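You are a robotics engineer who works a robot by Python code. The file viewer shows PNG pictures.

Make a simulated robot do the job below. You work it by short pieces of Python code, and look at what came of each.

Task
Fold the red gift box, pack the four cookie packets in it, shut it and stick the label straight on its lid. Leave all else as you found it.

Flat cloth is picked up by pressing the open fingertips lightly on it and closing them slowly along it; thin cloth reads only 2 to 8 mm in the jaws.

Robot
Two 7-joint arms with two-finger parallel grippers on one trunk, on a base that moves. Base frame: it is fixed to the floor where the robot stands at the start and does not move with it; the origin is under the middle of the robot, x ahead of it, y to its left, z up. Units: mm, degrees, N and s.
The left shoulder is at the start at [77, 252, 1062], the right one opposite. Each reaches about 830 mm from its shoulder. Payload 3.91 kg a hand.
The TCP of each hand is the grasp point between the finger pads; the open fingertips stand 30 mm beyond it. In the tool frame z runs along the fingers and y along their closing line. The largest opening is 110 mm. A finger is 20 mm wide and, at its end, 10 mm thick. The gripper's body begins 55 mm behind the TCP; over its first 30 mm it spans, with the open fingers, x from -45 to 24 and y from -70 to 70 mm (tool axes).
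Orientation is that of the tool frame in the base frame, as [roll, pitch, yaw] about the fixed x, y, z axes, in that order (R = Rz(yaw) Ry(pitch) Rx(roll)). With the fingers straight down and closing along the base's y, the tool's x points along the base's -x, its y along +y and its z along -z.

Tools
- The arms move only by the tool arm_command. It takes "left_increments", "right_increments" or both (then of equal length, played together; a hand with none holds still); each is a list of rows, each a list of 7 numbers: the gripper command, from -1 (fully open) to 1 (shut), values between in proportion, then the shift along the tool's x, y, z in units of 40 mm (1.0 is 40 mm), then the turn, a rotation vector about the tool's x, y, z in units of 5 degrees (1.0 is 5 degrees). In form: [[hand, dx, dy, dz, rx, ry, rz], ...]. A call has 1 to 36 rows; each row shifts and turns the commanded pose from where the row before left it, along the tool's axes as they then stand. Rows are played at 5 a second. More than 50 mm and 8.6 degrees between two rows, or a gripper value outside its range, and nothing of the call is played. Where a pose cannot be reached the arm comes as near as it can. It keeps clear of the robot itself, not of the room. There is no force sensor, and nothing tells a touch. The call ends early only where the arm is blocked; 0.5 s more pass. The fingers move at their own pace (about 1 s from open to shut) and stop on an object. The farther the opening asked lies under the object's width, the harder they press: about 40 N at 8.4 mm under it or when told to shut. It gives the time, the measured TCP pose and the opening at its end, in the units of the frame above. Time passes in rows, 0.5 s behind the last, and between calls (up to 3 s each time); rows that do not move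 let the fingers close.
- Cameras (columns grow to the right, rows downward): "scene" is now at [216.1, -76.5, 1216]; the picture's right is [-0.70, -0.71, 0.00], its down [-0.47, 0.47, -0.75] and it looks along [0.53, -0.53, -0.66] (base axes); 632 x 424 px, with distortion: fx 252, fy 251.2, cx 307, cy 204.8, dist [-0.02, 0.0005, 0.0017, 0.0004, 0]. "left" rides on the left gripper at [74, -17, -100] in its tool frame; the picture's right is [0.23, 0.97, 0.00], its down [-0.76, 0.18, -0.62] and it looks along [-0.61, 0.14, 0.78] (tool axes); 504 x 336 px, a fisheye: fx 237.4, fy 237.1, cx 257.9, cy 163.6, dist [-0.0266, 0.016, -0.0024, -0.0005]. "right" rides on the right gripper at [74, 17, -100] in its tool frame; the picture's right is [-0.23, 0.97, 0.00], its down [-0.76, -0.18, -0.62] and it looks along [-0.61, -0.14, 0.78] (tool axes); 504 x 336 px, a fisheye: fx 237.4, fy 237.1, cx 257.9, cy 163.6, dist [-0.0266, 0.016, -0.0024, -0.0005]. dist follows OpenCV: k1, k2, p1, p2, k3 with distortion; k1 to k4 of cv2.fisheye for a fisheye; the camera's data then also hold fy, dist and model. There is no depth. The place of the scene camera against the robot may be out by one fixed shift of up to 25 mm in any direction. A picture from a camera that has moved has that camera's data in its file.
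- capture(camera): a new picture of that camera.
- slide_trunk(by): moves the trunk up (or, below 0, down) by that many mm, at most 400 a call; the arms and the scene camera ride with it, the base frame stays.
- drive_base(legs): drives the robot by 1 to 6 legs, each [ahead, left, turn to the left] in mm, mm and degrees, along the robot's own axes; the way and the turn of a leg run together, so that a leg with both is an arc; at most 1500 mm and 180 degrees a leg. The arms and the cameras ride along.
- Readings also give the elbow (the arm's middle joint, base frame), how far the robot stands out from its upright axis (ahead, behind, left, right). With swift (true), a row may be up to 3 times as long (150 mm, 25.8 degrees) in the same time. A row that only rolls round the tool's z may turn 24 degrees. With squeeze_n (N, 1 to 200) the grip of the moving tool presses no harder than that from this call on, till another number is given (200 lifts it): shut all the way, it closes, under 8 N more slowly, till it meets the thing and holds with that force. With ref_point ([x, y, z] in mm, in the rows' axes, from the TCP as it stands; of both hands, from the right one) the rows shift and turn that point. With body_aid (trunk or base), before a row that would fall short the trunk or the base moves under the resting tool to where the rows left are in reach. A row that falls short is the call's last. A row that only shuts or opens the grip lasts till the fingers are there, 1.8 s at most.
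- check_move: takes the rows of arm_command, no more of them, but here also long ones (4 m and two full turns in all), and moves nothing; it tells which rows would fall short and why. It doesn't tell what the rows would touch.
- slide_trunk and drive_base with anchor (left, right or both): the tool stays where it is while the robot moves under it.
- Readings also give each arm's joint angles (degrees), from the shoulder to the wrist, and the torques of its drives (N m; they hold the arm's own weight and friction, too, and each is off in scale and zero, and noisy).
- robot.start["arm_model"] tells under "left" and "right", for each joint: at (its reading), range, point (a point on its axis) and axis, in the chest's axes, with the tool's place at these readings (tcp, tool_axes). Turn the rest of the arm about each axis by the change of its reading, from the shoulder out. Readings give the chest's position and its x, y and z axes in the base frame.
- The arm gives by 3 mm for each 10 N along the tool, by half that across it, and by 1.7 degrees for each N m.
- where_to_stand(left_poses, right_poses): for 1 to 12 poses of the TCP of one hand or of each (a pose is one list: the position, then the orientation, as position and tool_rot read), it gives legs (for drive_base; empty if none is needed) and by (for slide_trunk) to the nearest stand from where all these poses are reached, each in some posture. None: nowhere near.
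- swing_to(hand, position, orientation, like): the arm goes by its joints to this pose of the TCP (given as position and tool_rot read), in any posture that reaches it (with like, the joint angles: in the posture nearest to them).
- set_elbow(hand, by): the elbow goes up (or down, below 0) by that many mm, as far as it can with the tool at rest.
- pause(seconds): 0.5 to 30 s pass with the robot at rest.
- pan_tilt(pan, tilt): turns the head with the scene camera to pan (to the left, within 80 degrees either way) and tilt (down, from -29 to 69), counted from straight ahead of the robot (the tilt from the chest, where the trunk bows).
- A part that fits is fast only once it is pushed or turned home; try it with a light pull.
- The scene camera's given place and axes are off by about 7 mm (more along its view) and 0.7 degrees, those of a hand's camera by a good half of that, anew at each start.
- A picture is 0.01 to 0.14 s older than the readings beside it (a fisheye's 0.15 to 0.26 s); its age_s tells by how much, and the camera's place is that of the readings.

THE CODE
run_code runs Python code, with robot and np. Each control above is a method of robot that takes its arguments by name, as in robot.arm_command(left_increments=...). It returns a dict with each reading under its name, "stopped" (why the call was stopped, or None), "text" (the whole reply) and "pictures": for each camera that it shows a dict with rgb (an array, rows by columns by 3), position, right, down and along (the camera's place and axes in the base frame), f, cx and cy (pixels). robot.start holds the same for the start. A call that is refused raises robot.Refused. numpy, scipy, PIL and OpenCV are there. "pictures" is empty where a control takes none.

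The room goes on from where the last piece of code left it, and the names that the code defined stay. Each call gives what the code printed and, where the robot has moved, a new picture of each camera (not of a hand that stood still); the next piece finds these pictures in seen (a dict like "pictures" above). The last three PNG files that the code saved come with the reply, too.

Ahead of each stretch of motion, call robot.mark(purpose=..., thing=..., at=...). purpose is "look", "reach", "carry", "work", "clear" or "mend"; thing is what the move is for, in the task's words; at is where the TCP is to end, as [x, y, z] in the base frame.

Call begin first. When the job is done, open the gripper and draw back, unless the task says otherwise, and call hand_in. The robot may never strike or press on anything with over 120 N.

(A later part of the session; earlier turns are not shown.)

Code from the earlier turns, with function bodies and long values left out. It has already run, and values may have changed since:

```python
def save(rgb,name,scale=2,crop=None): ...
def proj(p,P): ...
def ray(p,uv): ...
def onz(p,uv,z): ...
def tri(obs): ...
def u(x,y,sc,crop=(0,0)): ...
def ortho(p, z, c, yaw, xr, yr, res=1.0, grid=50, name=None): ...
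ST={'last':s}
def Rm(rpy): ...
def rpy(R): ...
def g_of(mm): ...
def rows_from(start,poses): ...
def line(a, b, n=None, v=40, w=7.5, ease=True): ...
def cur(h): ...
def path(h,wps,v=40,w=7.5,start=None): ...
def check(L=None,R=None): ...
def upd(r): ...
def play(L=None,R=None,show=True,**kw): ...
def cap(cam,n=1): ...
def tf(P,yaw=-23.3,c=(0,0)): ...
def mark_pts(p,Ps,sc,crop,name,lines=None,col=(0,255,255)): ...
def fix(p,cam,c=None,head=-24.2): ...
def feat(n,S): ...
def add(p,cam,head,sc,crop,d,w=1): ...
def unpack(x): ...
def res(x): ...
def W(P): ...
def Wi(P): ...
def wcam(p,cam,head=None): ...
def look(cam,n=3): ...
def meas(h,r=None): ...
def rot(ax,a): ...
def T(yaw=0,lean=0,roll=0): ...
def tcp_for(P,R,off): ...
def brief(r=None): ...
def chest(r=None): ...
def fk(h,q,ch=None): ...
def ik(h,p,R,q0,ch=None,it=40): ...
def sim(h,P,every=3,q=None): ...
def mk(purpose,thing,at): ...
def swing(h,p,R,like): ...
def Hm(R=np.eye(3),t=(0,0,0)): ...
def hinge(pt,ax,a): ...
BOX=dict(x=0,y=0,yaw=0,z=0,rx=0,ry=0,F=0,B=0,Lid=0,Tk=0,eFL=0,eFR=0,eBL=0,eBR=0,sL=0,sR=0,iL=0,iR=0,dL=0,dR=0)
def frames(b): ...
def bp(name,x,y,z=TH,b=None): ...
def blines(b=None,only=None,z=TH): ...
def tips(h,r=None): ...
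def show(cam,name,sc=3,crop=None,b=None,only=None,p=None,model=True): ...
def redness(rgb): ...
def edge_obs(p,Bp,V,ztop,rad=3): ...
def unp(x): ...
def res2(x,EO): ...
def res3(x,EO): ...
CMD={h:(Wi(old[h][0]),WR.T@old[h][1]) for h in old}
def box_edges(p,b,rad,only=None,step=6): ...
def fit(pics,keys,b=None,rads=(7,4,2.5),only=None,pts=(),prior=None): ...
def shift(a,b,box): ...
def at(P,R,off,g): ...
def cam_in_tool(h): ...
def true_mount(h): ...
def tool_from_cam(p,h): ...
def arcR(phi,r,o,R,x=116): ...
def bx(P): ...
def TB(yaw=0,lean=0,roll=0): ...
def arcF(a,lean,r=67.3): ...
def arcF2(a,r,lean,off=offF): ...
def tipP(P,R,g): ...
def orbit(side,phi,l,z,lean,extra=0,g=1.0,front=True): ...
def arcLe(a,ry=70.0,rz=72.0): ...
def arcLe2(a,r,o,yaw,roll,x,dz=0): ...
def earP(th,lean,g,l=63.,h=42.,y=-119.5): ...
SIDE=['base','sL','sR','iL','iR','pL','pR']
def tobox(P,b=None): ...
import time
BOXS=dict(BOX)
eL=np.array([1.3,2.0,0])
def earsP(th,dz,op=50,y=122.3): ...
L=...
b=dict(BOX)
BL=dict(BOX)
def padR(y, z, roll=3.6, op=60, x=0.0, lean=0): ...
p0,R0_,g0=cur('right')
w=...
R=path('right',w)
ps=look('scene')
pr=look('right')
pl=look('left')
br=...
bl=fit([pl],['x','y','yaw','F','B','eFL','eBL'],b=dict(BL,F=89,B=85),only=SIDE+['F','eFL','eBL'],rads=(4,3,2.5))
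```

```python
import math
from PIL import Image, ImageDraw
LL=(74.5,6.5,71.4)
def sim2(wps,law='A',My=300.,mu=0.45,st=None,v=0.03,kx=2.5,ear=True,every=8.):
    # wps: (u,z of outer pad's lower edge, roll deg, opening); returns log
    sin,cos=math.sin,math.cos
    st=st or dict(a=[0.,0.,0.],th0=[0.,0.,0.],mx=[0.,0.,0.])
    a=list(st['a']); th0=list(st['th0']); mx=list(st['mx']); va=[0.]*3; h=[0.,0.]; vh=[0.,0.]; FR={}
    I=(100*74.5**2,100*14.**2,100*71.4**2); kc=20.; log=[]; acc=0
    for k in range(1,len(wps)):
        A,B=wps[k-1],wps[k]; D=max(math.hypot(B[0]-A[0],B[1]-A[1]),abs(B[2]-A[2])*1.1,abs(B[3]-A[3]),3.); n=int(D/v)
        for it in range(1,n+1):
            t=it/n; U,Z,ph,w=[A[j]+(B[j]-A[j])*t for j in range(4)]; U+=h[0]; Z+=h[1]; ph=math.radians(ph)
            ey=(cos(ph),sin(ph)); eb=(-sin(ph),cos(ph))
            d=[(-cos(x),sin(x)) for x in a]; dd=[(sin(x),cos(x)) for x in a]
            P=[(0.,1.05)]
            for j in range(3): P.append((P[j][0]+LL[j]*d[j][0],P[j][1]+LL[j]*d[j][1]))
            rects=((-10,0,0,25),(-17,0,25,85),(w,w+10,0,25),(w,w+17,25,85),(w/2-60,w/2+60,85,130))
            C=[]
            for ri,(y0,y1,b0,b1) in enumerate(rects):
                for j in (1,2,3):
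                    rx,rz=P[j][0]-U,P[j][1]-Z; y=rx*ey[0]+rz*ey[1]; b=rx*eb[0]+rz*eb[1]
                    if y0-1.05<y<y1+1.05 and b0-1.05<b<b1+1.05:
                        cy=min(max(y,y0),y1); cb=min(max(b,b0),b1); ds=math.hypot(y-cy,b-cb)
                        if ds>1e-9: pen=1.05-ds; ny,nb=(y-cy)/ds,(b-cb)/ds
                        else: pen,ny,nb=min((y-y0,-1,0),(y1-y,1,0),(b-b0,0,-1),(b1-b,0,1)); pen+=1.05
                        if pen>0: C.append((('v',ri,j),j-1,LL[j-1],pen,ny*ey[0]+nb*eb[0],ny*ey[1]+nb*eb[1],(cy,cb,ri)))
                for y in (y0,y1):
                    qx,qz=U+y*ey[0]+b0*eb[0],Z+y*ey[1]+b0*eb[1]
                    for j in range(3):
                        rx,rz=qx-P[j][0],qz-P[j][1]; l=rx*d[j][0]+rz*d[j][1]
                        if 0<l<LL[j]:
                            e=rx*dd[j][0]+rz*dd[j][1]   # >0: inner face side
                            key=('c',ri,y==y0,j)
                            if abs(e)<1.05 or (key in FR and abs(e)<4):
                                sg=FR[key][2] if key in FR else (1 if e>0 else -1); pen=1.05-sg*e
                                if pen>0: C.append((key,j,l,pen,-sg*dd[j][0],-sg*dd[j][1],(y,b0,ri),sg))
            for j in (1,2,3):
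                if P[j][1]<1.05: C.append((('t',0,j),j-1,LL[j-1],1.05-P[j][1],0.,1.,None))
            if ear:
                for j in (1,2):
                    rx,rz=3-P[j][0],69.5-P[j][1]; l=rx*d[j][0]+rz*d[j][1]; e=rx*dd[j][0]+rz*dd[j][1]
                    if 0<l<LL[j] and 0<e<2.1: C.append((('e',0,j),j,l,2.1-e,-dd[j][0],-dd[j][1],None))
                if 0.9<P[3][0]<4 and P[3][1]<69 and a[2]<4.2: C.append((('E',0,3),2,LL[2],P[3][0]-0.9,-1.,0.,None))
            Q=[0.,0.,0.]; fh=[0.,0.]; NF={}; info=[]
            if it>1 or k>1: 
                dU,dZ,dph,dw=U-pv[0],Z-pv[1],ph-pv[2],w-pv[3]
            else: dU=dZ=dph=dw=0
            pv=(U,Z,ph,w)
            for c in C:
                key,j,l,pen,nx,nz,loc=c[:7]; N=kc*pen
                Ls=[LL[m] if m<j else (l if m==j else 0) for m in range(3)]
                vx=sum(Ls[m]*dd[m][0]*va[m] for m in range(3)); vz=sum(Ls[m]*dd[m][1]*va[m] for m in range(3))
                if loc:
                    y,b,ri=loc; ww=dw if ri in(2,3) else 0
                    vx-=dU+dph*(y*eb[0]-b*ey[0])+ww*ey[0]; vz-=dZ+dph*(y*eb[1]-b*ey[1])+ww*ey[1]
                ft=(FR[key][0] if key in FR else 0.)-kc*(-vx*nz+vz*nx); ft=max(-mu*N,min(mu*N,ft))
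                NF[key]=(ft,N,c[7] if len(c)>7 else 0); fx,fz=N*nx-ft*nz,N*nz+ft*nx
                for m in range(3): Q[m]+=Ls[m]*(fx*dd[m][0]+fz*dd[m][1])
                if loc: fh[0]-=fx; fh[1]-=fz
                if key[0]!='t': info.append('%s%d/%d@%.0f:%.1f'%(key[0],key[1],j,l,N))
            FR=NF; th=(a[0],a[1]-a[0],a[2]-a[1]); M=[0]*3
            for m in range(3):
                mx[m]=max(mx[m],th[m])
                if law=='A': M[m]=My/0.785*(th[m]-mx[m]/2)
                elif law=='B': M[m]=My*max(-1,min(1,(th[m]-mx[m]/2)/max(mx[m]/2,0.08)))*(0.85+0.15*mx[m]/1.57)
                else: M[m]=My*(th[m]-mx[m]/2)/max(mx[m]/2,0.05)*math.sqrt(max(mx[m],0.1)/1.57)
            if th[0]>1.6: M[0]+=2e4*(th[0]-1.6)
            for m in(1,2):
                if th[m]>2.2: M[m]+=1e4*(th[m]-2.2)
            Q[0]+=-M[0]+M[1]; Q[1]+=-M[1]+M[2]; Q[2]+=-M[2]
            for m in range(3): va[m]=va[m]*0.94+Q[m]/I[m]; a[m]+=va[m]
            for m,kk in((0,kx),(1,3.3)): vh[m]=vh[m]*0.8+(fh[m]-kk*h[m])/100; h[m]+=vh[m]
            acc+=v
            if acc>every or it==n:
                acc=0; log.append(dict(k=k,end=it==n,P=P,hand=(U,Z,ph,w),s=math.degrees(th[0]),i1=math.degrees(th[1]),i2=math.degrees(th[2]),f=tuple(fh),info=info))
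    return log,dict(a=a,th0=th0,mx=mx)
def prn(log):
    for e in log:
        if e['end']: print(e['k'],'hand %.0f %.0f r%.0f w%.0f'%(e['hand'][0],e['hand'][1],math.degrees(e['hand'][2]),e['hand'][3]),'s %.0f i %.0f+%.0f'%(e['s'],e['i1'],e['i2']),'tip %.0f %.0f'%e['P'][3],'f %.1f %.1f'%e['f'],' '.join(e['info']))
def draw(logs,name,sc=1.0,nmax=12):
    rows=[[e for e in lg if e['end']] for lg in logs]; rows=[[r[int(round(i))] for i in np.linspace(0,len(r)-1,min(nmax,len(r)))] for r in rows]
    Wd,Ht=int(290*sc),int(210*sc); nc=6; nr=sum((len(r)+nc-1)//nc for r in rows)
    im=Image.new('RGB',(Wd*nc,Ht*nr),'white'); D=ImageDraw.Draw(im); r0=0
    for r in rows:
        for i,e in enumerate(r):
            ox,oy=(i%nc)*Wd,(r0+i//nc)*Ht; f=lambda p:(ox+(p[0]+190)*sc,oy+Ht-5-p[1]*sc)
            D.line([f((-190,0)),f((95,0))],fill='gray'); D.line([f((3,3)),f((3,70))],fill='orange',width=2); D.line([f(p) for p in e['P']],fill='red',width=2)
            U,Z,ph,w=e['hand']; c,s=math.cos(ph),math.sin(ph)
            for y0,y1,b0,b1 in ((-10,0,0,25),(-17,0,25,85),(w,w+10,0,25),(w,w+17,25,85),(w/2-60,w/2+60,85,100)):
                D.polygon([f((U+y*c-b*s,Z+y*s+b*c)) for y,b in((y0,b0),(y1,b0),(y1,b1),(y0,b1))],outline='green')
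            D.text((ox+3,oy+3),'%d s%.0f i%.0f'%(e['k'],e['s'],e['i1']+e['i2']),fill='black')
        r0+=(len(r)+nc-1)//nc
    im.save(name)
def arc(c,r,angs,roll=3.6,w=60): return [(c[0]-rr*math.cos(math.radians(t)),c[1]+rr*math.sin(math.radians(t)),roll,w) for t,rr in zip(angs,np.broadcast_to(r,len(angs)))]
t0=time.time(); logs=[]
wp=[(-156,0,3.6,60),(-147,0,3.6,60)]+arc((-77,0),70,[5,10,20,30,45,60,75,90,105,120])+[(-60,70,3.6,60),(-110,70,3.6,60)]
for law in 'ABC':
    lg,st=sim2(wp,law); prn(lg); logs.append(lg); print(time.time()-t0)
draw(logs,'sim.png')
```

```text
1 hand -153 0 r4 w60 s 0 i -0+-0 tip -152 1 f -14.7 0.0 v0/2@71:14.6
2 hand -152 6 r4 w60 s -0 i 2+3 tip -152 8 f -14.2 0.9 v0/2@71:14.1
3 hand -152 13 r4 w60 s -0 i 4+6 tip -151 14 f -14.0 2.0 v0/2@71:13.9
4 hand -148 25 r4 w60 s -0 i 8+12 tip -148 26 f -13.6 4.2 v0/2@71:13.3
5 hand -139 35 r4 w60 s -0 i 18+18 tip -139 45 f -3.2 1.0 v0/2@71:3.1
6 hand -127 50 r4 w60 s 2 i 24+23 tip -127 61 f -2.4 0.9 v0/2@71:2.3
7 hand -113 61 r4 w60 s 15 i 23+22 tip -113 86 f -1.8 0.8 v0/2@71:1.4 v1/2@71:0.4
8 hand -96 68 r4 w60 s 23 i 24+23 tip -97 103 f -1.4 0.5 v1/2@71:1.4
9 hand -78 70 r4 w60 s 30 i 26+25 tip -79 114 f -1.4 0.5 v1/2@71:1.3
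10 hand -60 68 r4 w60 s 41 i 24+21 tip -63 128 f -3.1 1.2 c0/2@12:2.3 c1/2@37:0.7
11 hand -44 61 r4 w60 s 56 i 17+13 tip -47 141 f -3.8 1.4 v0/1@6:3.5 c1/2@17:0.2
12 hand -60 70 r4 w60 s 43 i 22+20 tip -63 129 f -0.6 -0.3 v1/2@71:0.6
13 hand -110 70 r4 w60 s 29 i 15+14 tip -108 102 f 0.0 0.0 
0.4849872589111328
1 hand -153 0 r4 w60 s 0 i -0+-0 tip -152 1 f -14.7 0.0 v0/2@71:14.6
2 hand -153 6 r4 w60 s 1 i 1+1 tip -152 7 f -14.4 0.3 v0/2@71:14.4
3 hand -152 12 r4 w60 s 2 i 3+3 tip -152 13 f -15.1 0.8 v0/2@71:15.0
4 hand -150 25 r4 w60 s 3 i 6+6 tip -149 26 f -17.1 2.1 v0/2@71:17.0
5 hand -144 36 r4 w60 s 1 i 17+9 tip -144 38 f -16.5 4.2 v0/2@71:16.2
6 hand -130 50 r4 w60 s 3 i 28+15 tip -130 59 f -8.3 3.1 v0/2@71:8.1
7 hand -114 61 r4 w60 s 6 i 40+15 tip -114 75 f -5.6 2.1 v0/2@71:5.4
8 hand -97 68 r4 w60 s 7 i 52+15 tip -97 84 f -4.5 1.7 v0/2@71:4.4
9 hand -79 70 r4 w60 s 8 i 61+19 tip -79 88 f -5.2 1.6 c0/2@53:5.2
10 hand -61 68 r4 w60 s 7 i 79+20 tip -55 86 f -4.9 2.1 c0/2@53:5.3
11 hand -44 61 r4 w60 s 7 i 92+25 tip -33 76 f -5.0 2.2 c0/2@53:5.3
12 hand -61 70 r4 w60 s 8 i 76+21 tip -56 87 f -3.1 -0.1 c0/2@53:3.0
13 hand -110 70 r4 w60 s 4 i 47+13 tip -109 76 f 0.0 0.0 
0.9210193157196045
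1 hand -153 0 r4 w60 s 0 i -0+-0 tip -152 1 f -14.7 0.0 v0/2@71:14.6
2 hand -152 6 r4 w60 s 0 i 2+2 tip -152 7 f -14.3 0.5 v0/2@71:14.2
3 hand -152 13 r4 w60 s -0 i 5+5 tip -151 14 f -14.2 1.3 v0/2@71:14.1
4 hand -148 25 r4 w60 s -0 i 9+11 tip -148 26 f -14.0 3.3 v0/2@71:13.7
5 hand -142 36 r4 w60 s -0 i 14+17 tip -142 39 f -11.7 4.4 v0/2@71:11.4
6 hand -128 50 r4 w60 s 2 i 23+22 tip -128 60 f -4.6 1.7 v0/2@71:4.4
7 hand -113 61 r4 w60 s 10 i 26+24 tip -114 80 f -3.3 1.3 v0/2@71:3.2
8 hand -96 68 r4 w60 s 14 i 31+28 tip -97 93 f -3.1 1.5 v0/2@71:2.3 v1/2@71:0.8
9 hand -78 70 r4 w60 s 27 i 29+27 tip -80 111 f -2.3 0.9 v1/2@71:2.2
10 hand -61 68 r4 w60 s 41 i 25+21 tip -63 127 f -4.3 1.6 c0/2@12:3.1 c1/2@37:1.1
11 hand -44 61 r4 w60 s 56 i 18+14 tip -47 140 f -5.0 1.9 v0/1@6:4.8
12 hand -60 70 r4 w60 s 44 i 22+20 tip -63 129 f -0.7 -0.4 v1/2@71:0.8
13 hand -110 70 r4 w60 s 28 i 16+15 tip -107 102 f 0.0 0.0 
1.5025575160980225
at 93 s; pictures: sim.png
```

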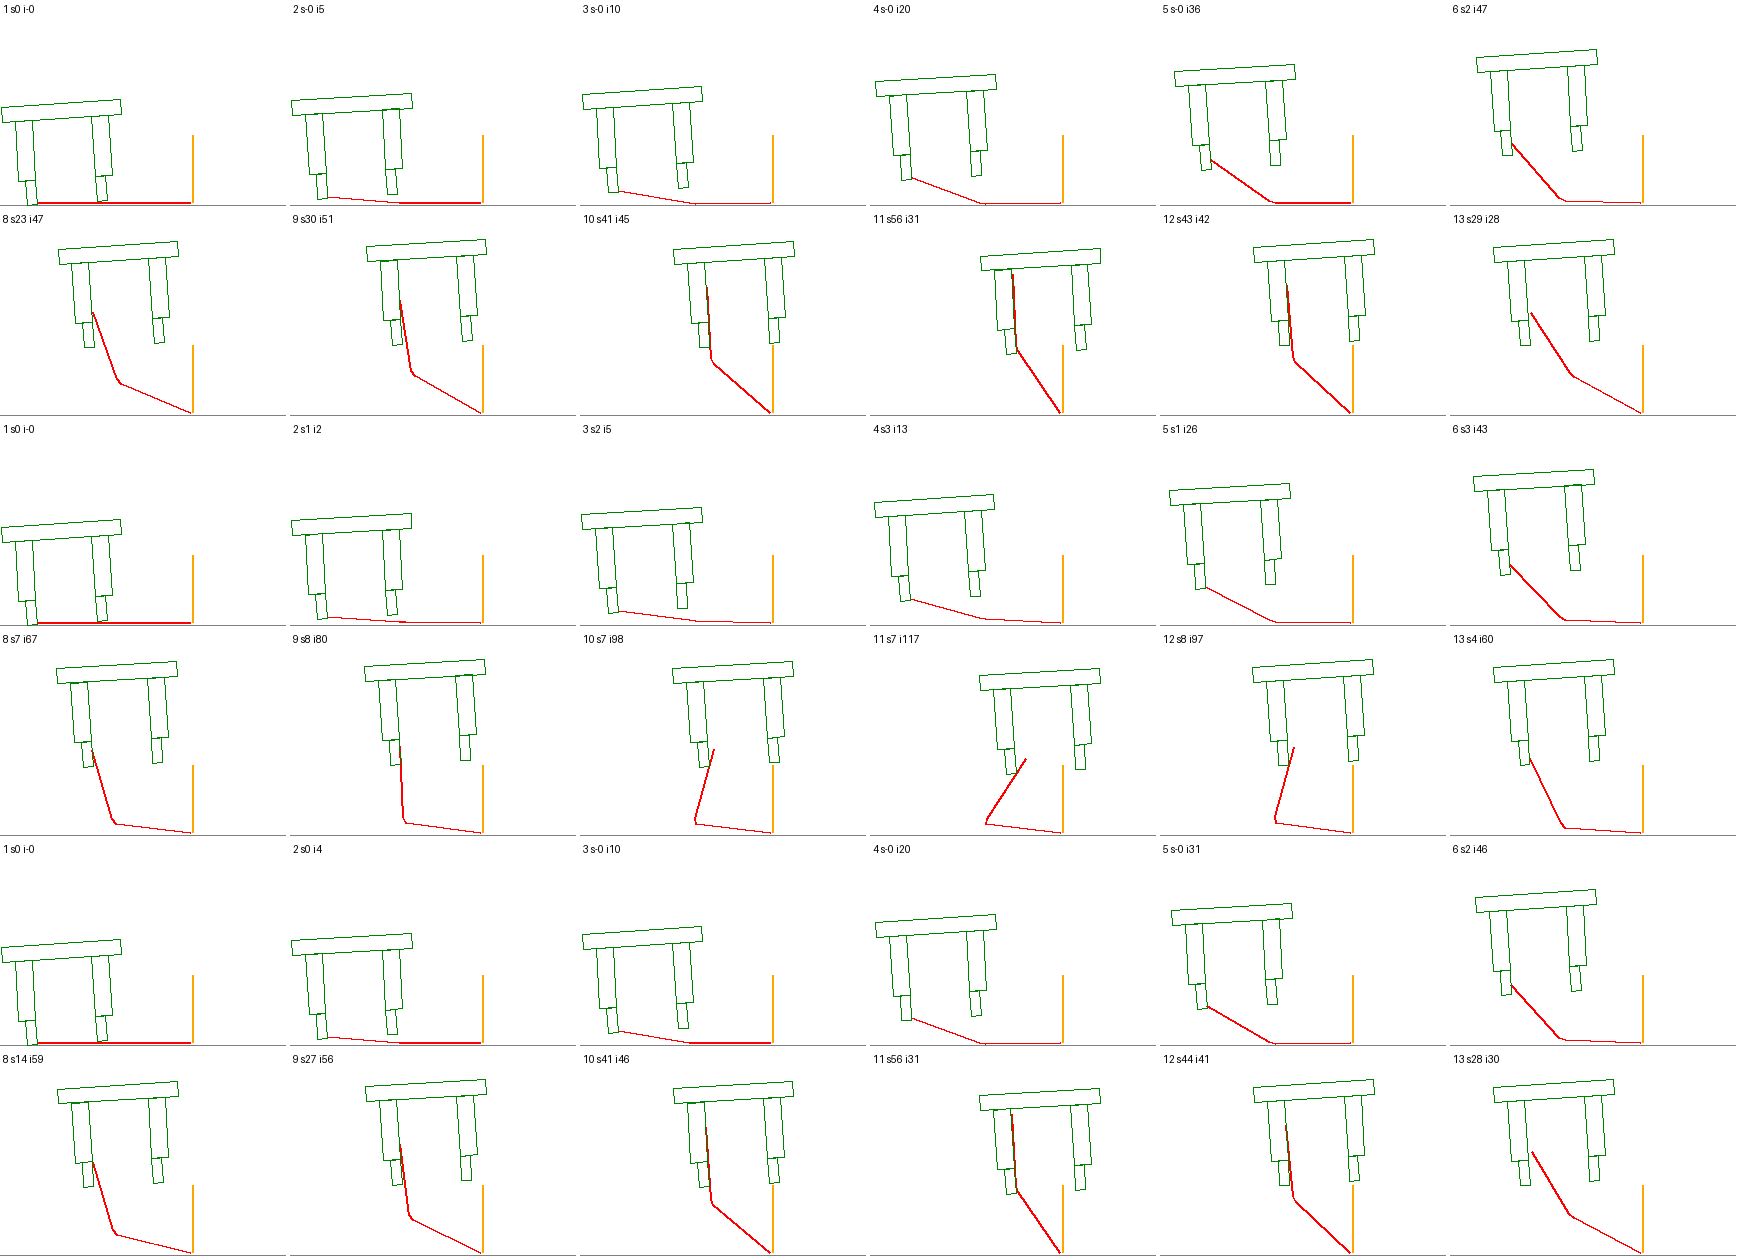

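```python
BOX.update(x=br['x'],y=br['y'],yaw=br['yaw'],F=90,B=89,eBR=93)
pL,RL,gL=cur('left'); ex=rot('z',BOX['yaw'])@np.array([1.,0,0]); ey=rot('z',BOX['yaw'])@np.array([0,1.,0])
L=[(pL+1.5*ex+0.7*ey+[0,0,-3],RL,gL),(pL+3*ex+1.5*ey+[0,0,-6],RL,gL),(pL+3.5*ex+1.5*ey+[0,0,-8],RL,gL)]
R=[padR(-283,3.5,x=1),padR(-280,-0.8,x=0),padR(-276.5,-1.5),padR(-272,-1.5),padR(-268.5,-1.2)]
mk('work','red gift box: right side wall',R[-1][0])
r=play(L,R)
ps=look('scene'); pr=look('right'); pl=look('left')
show('right','r.png',sc=3,p=pr,crop=(150,0,504,250)); show('left','l.png',sc=3,p=pl,b=dict(BL,F=91,B=90),crop=(60,0,460,230),only=SIDE+['F','B','eFL','eBL'])
print([np.round(tobox(t),1) for t in tips('right')])
```

```text
["left joints allow a turn about the tool's z of: [150.0, -190.0]", "right joints allow a turn about the tool's z of: [270.0, -60.0]"]
left pos [-66.4 114.8  98.6] open 47.5 err [-2.8 -1.6 14.1] [-0.3 -1.  -0.2] J [125.2, 34.8, -82.5, 113.2, -84.7, 97.0, -16.5] elb [-145.  411.  246.] tq [6.61, 0.35, -1.26, -1.38, -1.03, -0.99, -0.13]
right pos [-118.4 -243.7   30.4] open 61.3 err [-2.4 -3.9 -0.2] [-0.9 -0.3  0. ] J [128.1, 58.6, -97.8, 127.5, -88.6, 83.2, -105.5] elb [-264. -522.  240.] tq [13.43, -3.95, 8.48, 0.96, 0.73, -2.32, 0.02]
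[array([   8.4, -273.8,   -0.9]), array([   8.3, -212.6,    1.9]), array([ -11.6, -273.8,   -1.1]), array([ -11.7, -212.6,    1.8])]
at 94 s; pictures: scene, right, r.png, l.png
```

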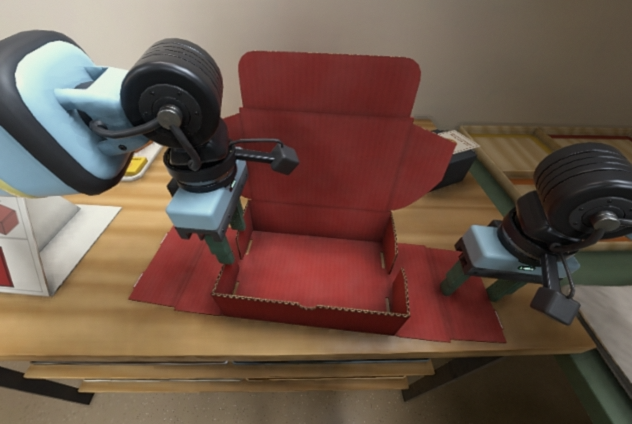

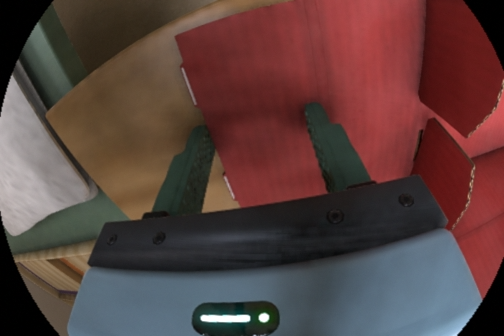

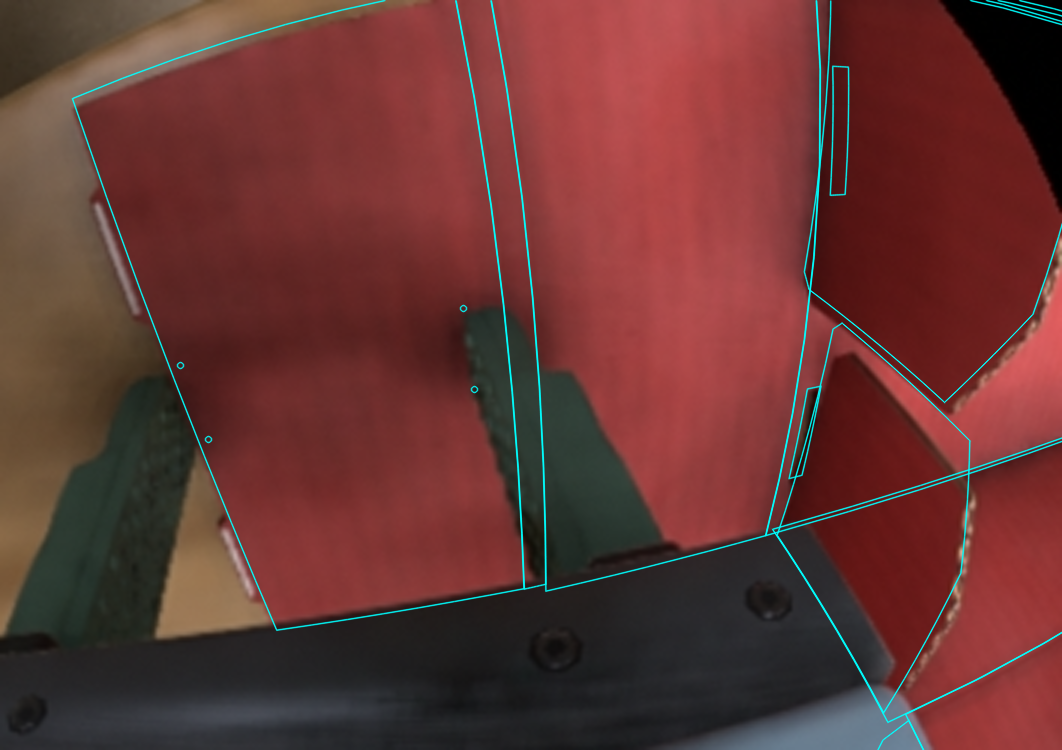

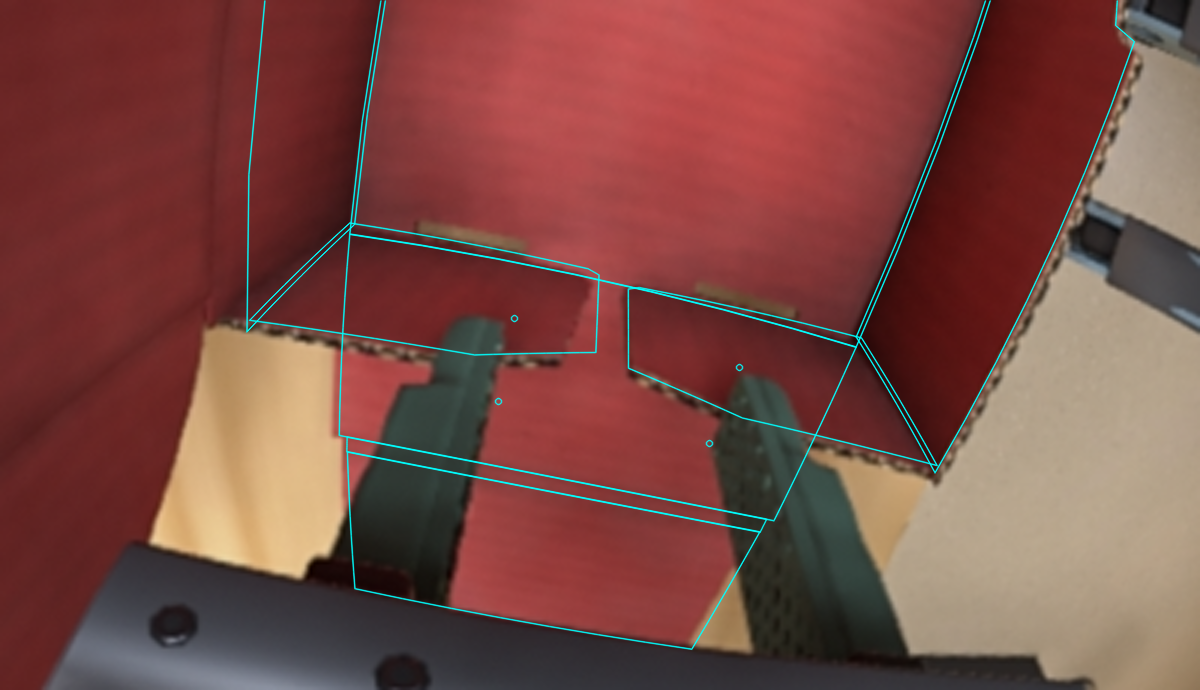

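```python
cr=(60,0,460,230)
pts=[(pl,'eBL',(134.6,195.4),u(560,364,3,cr)),(pl,'eBL',(83.5,194),u(592,279,3,cr)),(pl,'eBL',(150.6,121),u(212,322,3,cr)),
     (pl,'eFL',(-134.6,195.4),u(630,373,3,cr)),(pl,'eFL',(-83.5,194),u(626,291,3,cr)),(pl,'F',(-152.6,120),u(938,478,3,cr))]
bl=fit([pl],['x','y','yaw','F','B','eFL','eBL'],b=dict(BL,F=91,B=86),only=SIDE+['F','eFL','eBL'],rads=(0,3,2.5),pts=pts)
show('left','l.png',sc=3,p=pl,b=bl,crop=cr,only=SIDE+['F','B','eFL','eBL'])
pc,Rc=tool_from_cam(pl,'left'); print([np.round(tobox(pc+Rc@np.array([0,y,30]),bl),1) for y in(-23.75,23.75)])
br=fit([pr],['x','y','yaw'],b=dict(BOX),only=SIDE,rads=(5,3,2.5))
print(tool_from_cam(pr,'right')[0],meas('right')[0],CMD['right'][0])
bs=fit([ps],['x','y','yaw'],b=dict(BOX),only=SIDE,rads=(5,3,2.5))
```

```text
{'x': (-77.6, 0.6), 'y': (-4.8, 0.3), 'yaw': (-6.9, 0.2), 'F': (89.2, 0.3), 'B': (84.8, 0.4), 'eFL': (87.4, 0.4), 'eBL': (89.4, 0.4)} [47] rms 1.45
[array([ 21.5, 121.8,  70.6]), array([-26. , 122. ,  69.7])]
{'x': (-82.1, 0.7), 'y': (-2.7, 0.2), 'yaw': (-7.7, 0.2)} [27] rms 0.74
[-116.67 -244.4    32.16] [-118.41 -243.67   30.4 ] [-116.03 -239.8    30.62]
{'x': (-82.2, 0.1), 'y': (-4.7, 0.2), 'yaw': (-7.2, 0.0)} [155] rms 0.74
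at 94 s; pictures: l.png
```

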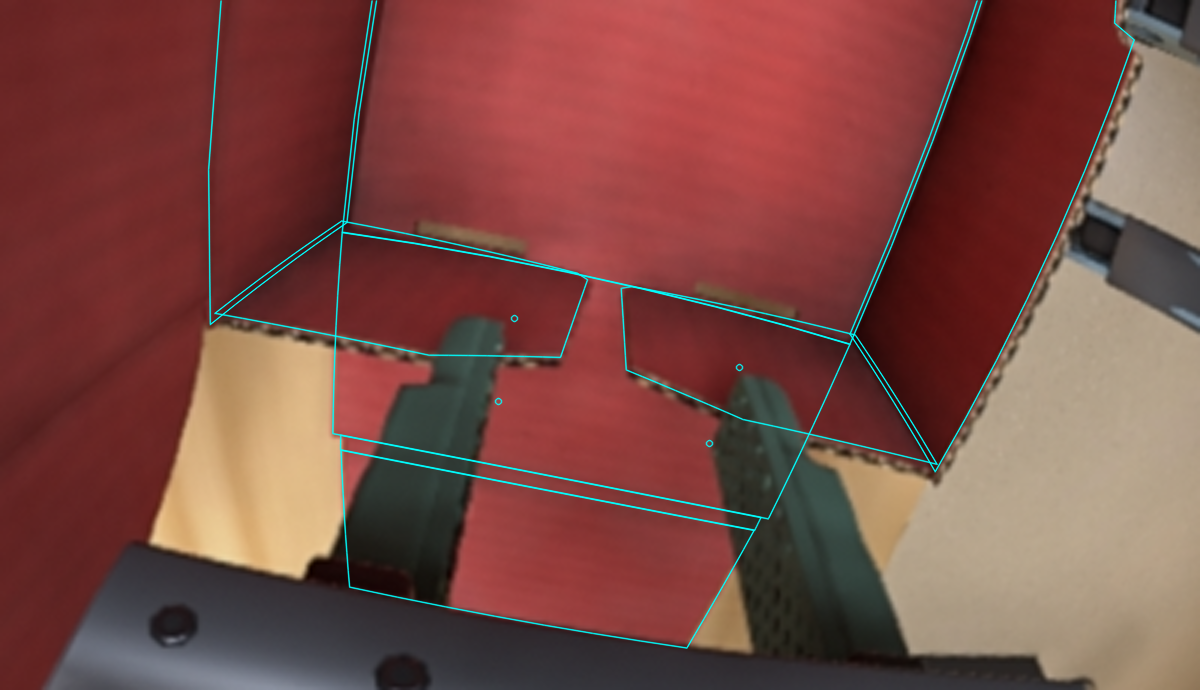

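```python
def uzR(U,Z,roll,w,x=0.,lean=0): return padR(-123+U,Z,roll,w,x,lean)
R=[uzR(*q) for q in arc((-77,-0.5),[68.3,68.3,68.5,68.5,68.5],[3,7,12,18,25])]
r=play(None,R)
ps=look('scene'); pr=look('right')
b=dict(BOX,x=-82.1,y=-2.7,yaw=-7.6,B=85,sR=0,iR=25)
show('right','r.png',sc=3,p=pr,b=b,crop=(150,0,504,250)); show('scene','s.png',sc=4,p=ps,b=dict(b,y=-4.7,yaw=-7.2),crop=(340,190,600,370))
```

```text
["right joints allow a turn about the tool's z of: [270.0, -60.0]"]
left pos [-66.1 114.7  98.6] open 47.5 err [-2.5 -1.6 14.1] [-0.3 -1.1 -0.2] J [125.2, 34.8, -82.5, 113.1, -84.7, 97.0, -16.5] elb [-145.  411.  246.] tq [6.36, 0.09, -1.13, -1.38, -0.77, -0.61, -0.18]
right pos [-116.6 -237.8   59.5] open 61.4 err [-1.4 -4.4 -0.8] [-0.8  0.  -0.4] J [130.6, 57.5, -95.1, 127.2, -84.3, 86.3, -104.5] elb [-261. -518.  252.] tq [12.7, -4.78, 8.3, -0.38, 0.25, -2.71, -0.04]
at 95 s; pictures: scene, right, r.png, s.png
```

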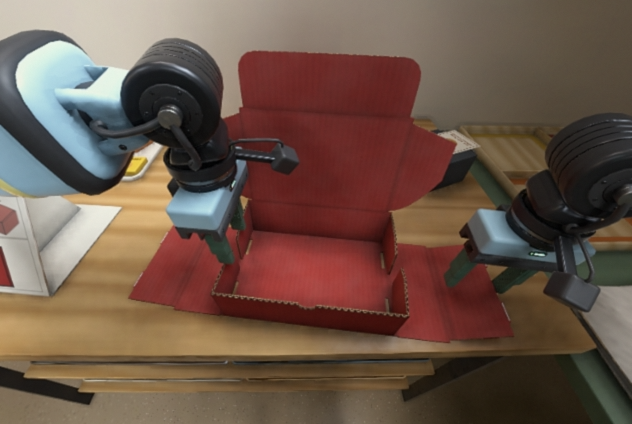

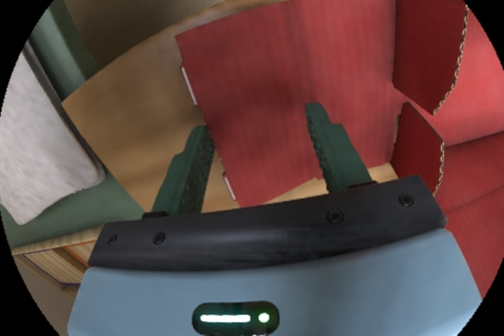

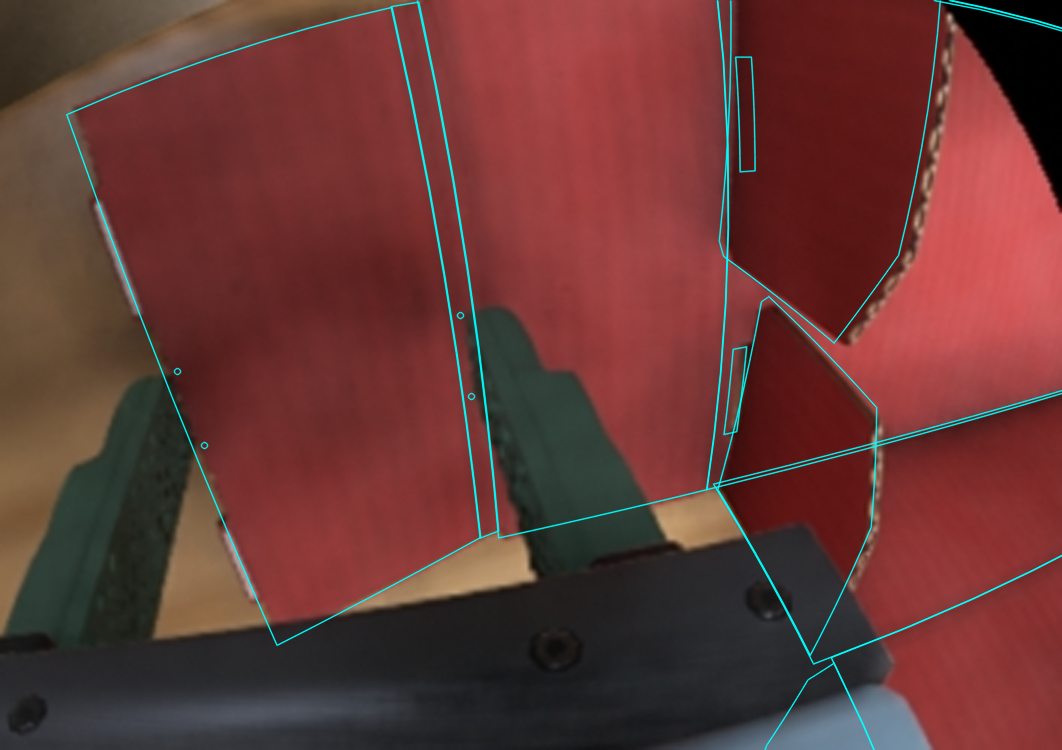

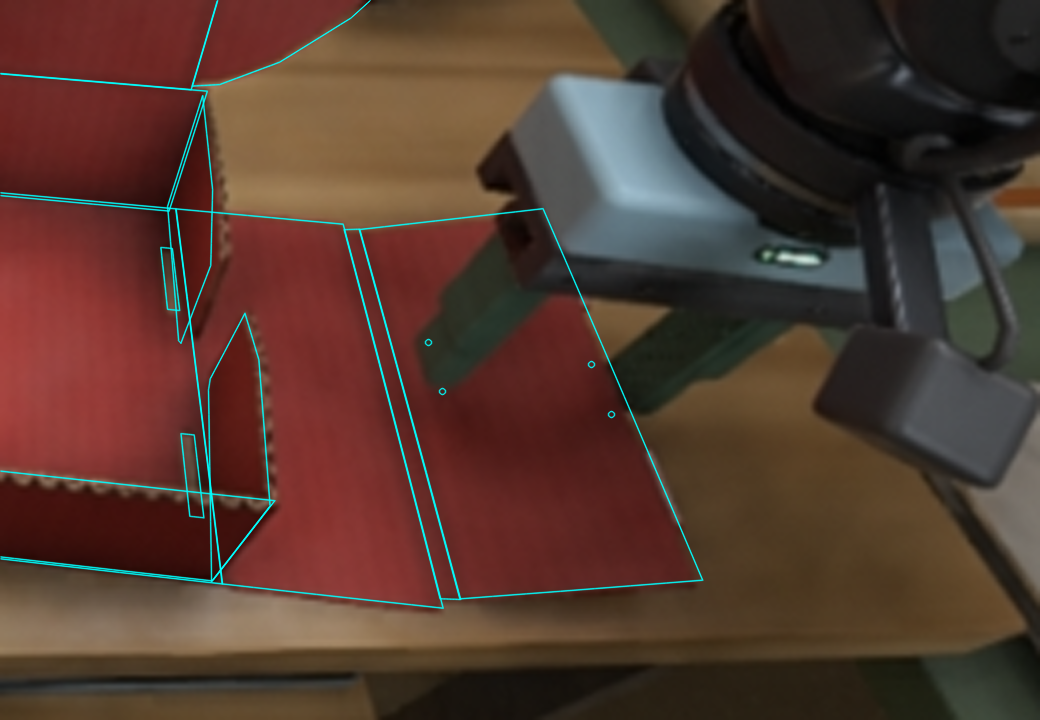

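```python
qs=arc((-77,-0.5),[68.7,69,69.5,70,70.5,71,71],[33,42,52,62,72,82,92])
R=[uzR(q[0],q[1],3.6,w) for q,w in zip(qs,[60,60,55,48,42,36,30])]
mk('work','red gift box: right side wall',R[-1][0])
r=play(None,R)
ps=look('scene'); pr=look('right')
b=dict(BOX,x=-82.1,y=-2.7,yaw=-7.6,B=85,sR=20,iR=65)
show('right','r.png',sc=3,p=pr,b=b,crop=(100,0,454,250)); show('scene','s.png',sc=4,p=ps,b=dict(b,y=-4.7,yaw=-7.2),crop=(340,170,600,350))
```

```text
["right joints allow a turn about the tool's z of: [270.0, -70.0]"]
left pos [-66.  114.9  98.5] open 47.5 err [-2.4 -1.4 14. ] [-0.4 -1.  -0.2] J [124.8, 34.8, -82.7, 113.1, -85.0, 96.7, -16.6] elb [-146.  414.  246.] tq [6.44, 0.72, -0.64, -1.18, -0.9, -0.32, -0.1]
right pos [-108.7 -184.   101. ] open 30.5 err [-0.1  0.3 -0.3] [ 0.1 -0.3  0.1] J [133.6, 48.1, -91.8, 123.6, -79.2, 87.8, -98.6] elb [-223. -482.  274.] tq [14.49, -1.06, 7.17, -1.36, -0.08, -0.15, -0.04]
at 98 s; pictures: scene, right, r.png, s.png
```

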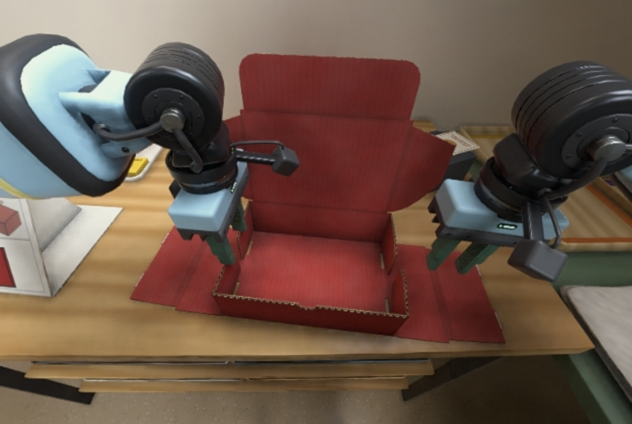

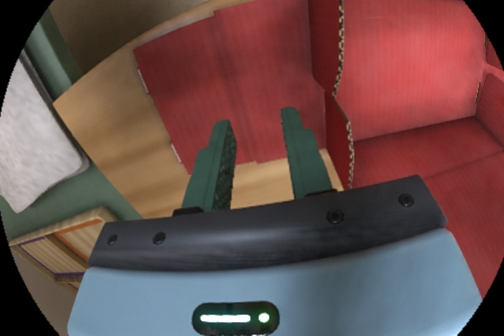

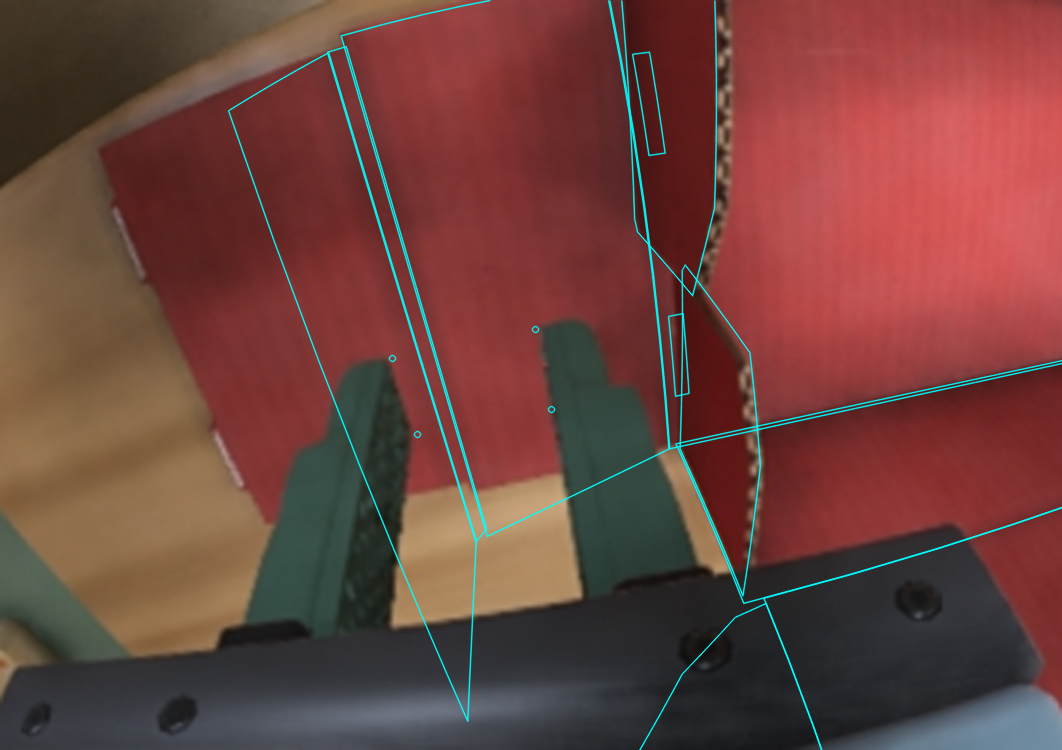

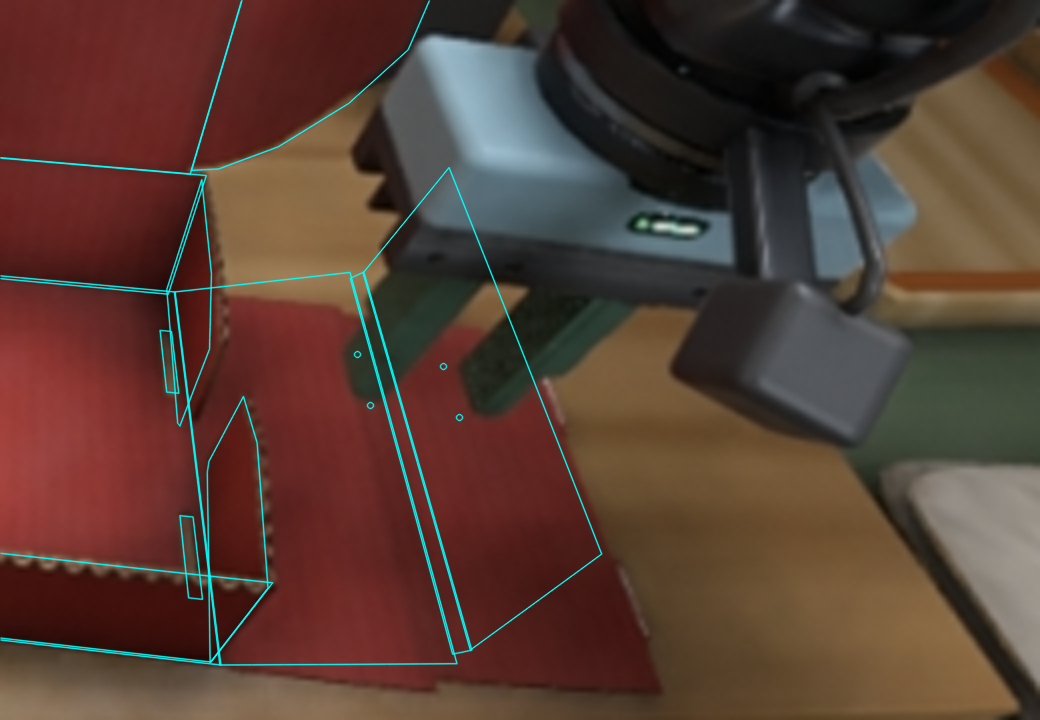

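```python
b=dict(BOX,x=-82.1,y=-2.7,yaw=-7.6,B=85,sR=0,iR=4)
bs=fit([ps],['x','y','yaw','sR','iR'],b=dict(b,y=-4.7,yaw=-7.2),only=SIDE,rads=(5,3,2.5))
br=fit([pr],['x','y','sR','iR','eFR','eBR'],b=dict(b,yaw=-7.3),only=SIDE+['eFR','eBR'],rads=(6,3,2.5),prior={'x':2,'y':2})
print(tool_from_cam(pr,'right')[0],meas('right')[0],CMD['right'][0])
show('right','r.png',sc=3,p=pr,b=br,crop=(100,0,454,250)); show('scene','s.png',sc=4,p=ps,b=bs,crop=(340,170,600,350))
print(ST['last']['text'])
```

```text
{'x': (-82.1, 0.1), 'y': (-3.8, 0.2), 'yaw': (-7.4, 0.0), 'sR': (1.0, 0.8), 'iR': (-0.2, 1.8)} [160] rms 0.75
{'x': (-84.0, 0.2), 'y': (-1.3, 0.2), 'sR': (1.3, 0.5), 'iR': (-1.8, 1.0), 'eFR': (86.5, 1.8), 'eBR': (90.4, 0.4)} [61] rms 0.65
[-107.64 -183.09  101.2 ] [-108.72 -183.98  101.  ] [-108.58 -184.29  101.34]
clock: 97.8
left_position: [594.9, -274.1, 939.2]
left_tool_rot: [-179.0, -0.3, -119.5]
left_opening: 47.5
left_joint angles: [124.8, 34.8, -82.7, 113.1, -85.0, 96.7, -16.6]
left_joint torques: [6.44, 0.72, -0.64, -1.18, -0.9, -0.32, -0.1]
left_elbow: [634.5, 33.1, 1086.8]
right_position: [441.5, -534.2, 941.7]
right_tool_rot: [176.3, 0.3, 150.1]
right_opening: 30.5
right_joint angles: [133.6, 48.1, -91.8, 123.6, -79.2, 87.8, -98.6]
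right_joint torques: [14.49, -1.06, 7.17, -1.36, -0.08, -0.15, -0.04]
right_elbow: [221.8, -766.4, 1115.1]
right joints allow a turn about the tool's z of: [270.0, -70.0]
trunk travel left (down, up): [-332.0, 182.0]
robot x, y, heading: [127.2, -198.0, -24.2]
stands out: [512.0, 312.0, 482.0, 545.0]
chest position: [183.2, -223.6, 1080.3]
chest axes: [[0.7764, -0.3473, -0.5259], [0.4086, 0.9127, 0.0004], [0.4799, -0.2152, 0.8505]]
head pan, tilt: [0.0, 45.1]
at 98 s; pictures: r.png, s.png
```

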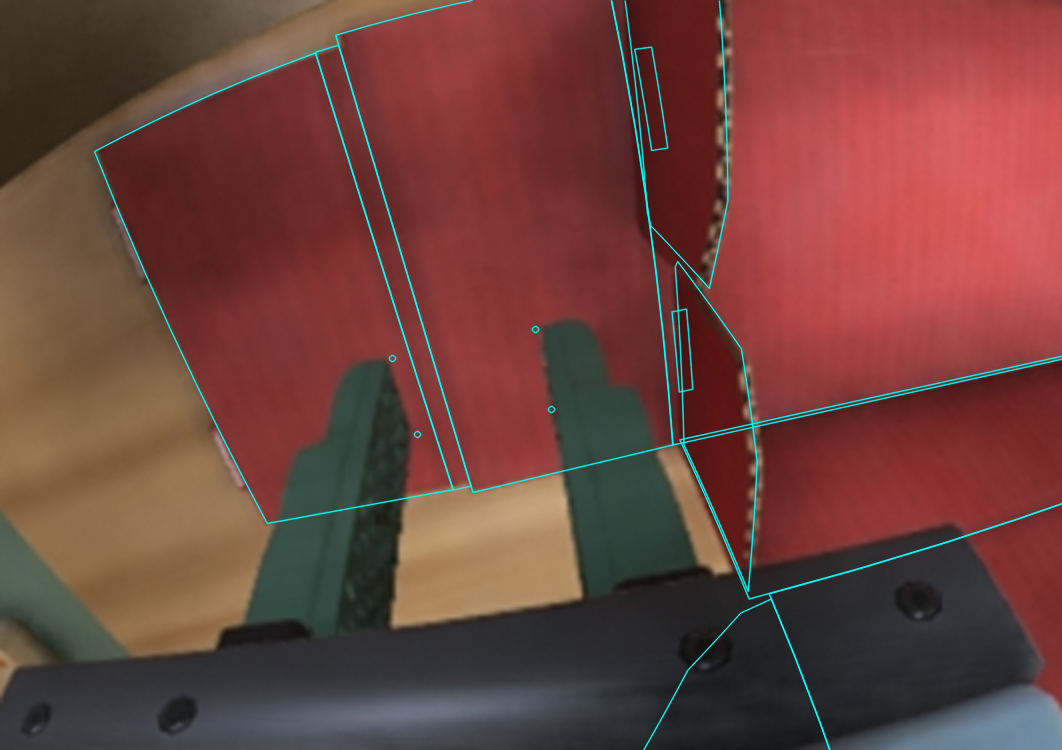

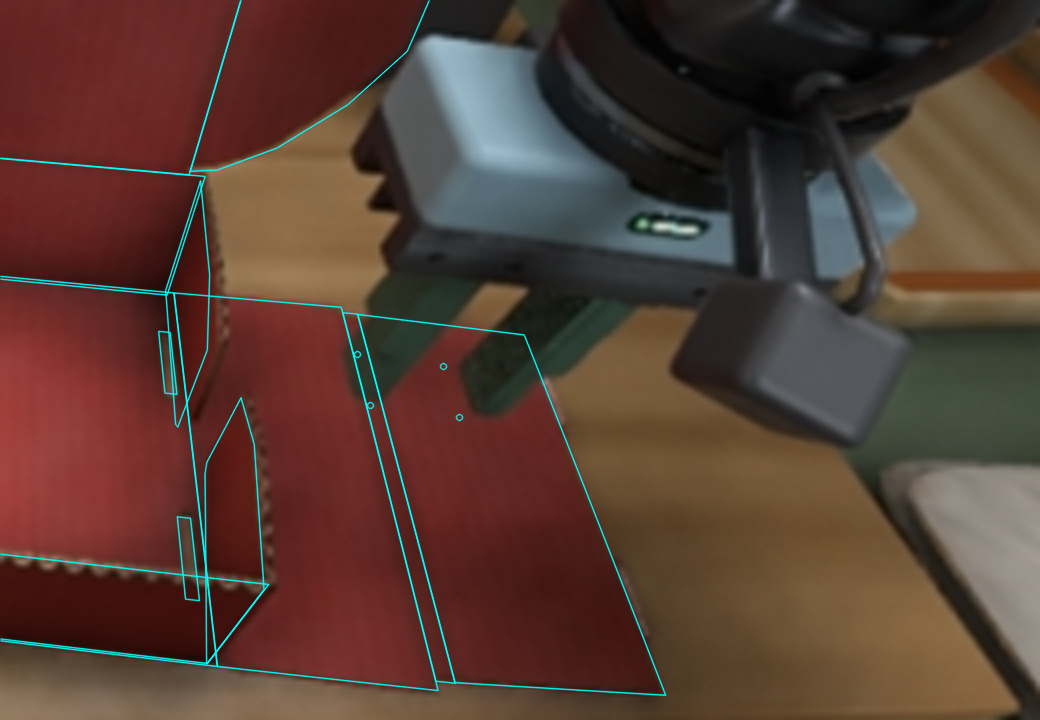

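```python
w=[padR(-245,52,op=50)+({'n':2},),padR(-278,22)+({'n':2},),padR(-282,4)+({'n':2},),padR(-280,-1.8)+({'n':1},),padR(-276,-2.6)+({'n':1},),padR(-272,-2.6)+({'n':1},),padR(-268,-2.4)+({'n':1},)]
R=path('right',w)
mk('mend','red gift box: right side wall',R[-1][0])
r=play(None,R)
pr=look('right')
show('right','r.png',sc=8,p=pr,crop=(170,90,280,190),model=False)
print([np.round(tobox(t),1) for t in tips('right')],tool_from_cam(pr,'right')[0])
```

```text
["right joints allow a turn about the tool's z of: [270.0, -60.0]"]
left pos [-66.  114.9  98.5] open 47.5 err [-2.4 -1.4 14. ] [-0.3 -1.  -0.2] J [124.9, 34.8, -82.6, 113.1, -84.9, 96.8, -16.7] elb [-151.  413.  242.] tq [5.64, 0.01, -1.76, -0.54, -0.65, -0.63, -0.14]
right pos [-116.9 -242.7   31.1] open 61.3 err [-0.9 -3.4  1.7] [-0.7  0.1 -0.1] J [127.2, 58.4, -97.4, 127.1, -88.7, 83.4, -105.6] elb [-265. -522.  242.] tq [11.17, -3.65, 6.71, 0.8, 0.5, -2.11, 0.01]
[array([   9.5, -272.5,   -0.4]), array([   9.6, -211.3,    2.7]), array([ -10.5, -272.5,   -0.4]), array([ -10.4, -211.3,    2.7])] [-114.92 -242.25   30.99]
at 100 s; pictures: scene, right, r.png
```

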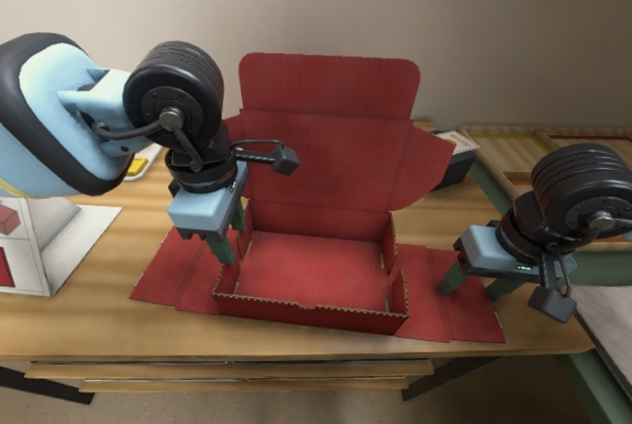

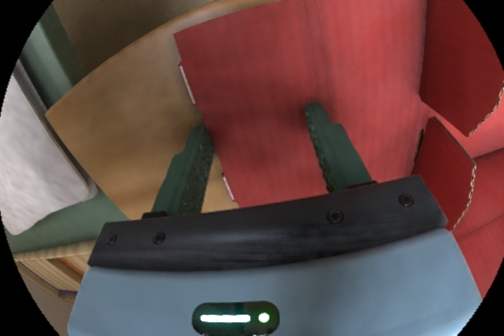

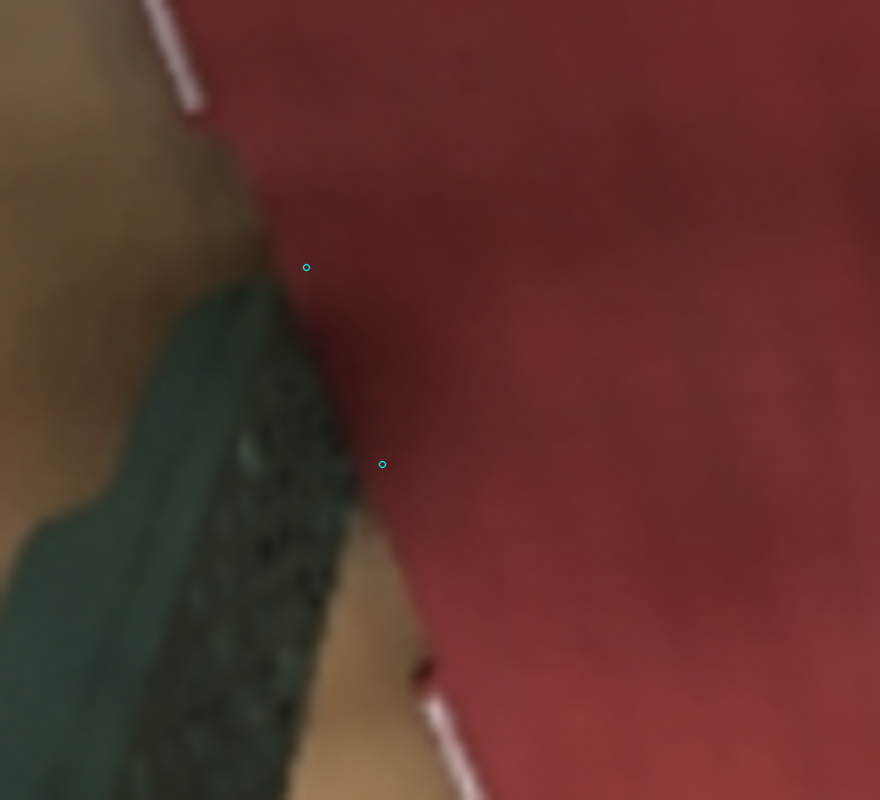

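```python
angs=[2,6,12,20,29,38,48,58,68,78,88,98,108,117,125,131]
rad=[69.8,69.6,69.6,69.6,69.6,69.8,70,70.4,70.7,71,71,71,71,70.5,69,66]
R=[uzR(*q) for q in arc((-75,-0.3),rad,angs)]
mk('work','red gift box: right side wall',R[-1][0])
r=play(None,R)
ps=look('scene'); pr=look('right')
b=dict(BOX,B=85,sR=2,iR=128)
show('right','r.png',sc=3,p=pr,b=b,crop=(100,0,454,250)); show('scene','s.png',sc=4,p=ps,b=dict(b,x=-82.1,y=-3.8),crop=(300,170,560,350))
```

```text
["right joints allow a turn about the tool's z of: [280.0, -80.0]"]
left pos [-65.  115.7 100.4] open 47.6 err [-1.4 -0.6 15.9] [-0.4 -1.  -0.2] J [124.8, 34.8, -82.7, 113.1, -84.9, 96.7, -16.6] elb [-146.  412.  244.] tq [5.87, 0.85, -1.77, -0.7, -0.82, -0.36, -0.1]
right pos [-101.9 -128.1   82.8] open 60.1 err [-1.  -1.1  1.5] [ 0.1 -0.1  0. ] J [131.6, 38.0, -93.1, 120.0, -81.8, 85.1, -92.4] elb [-187. -436.  274.] tq [15.1, -1.13, 7.44, -1.44, -0.07, -0.53, 0.0]
at 104 s; pictures: scene, right, r.png, s.png
```

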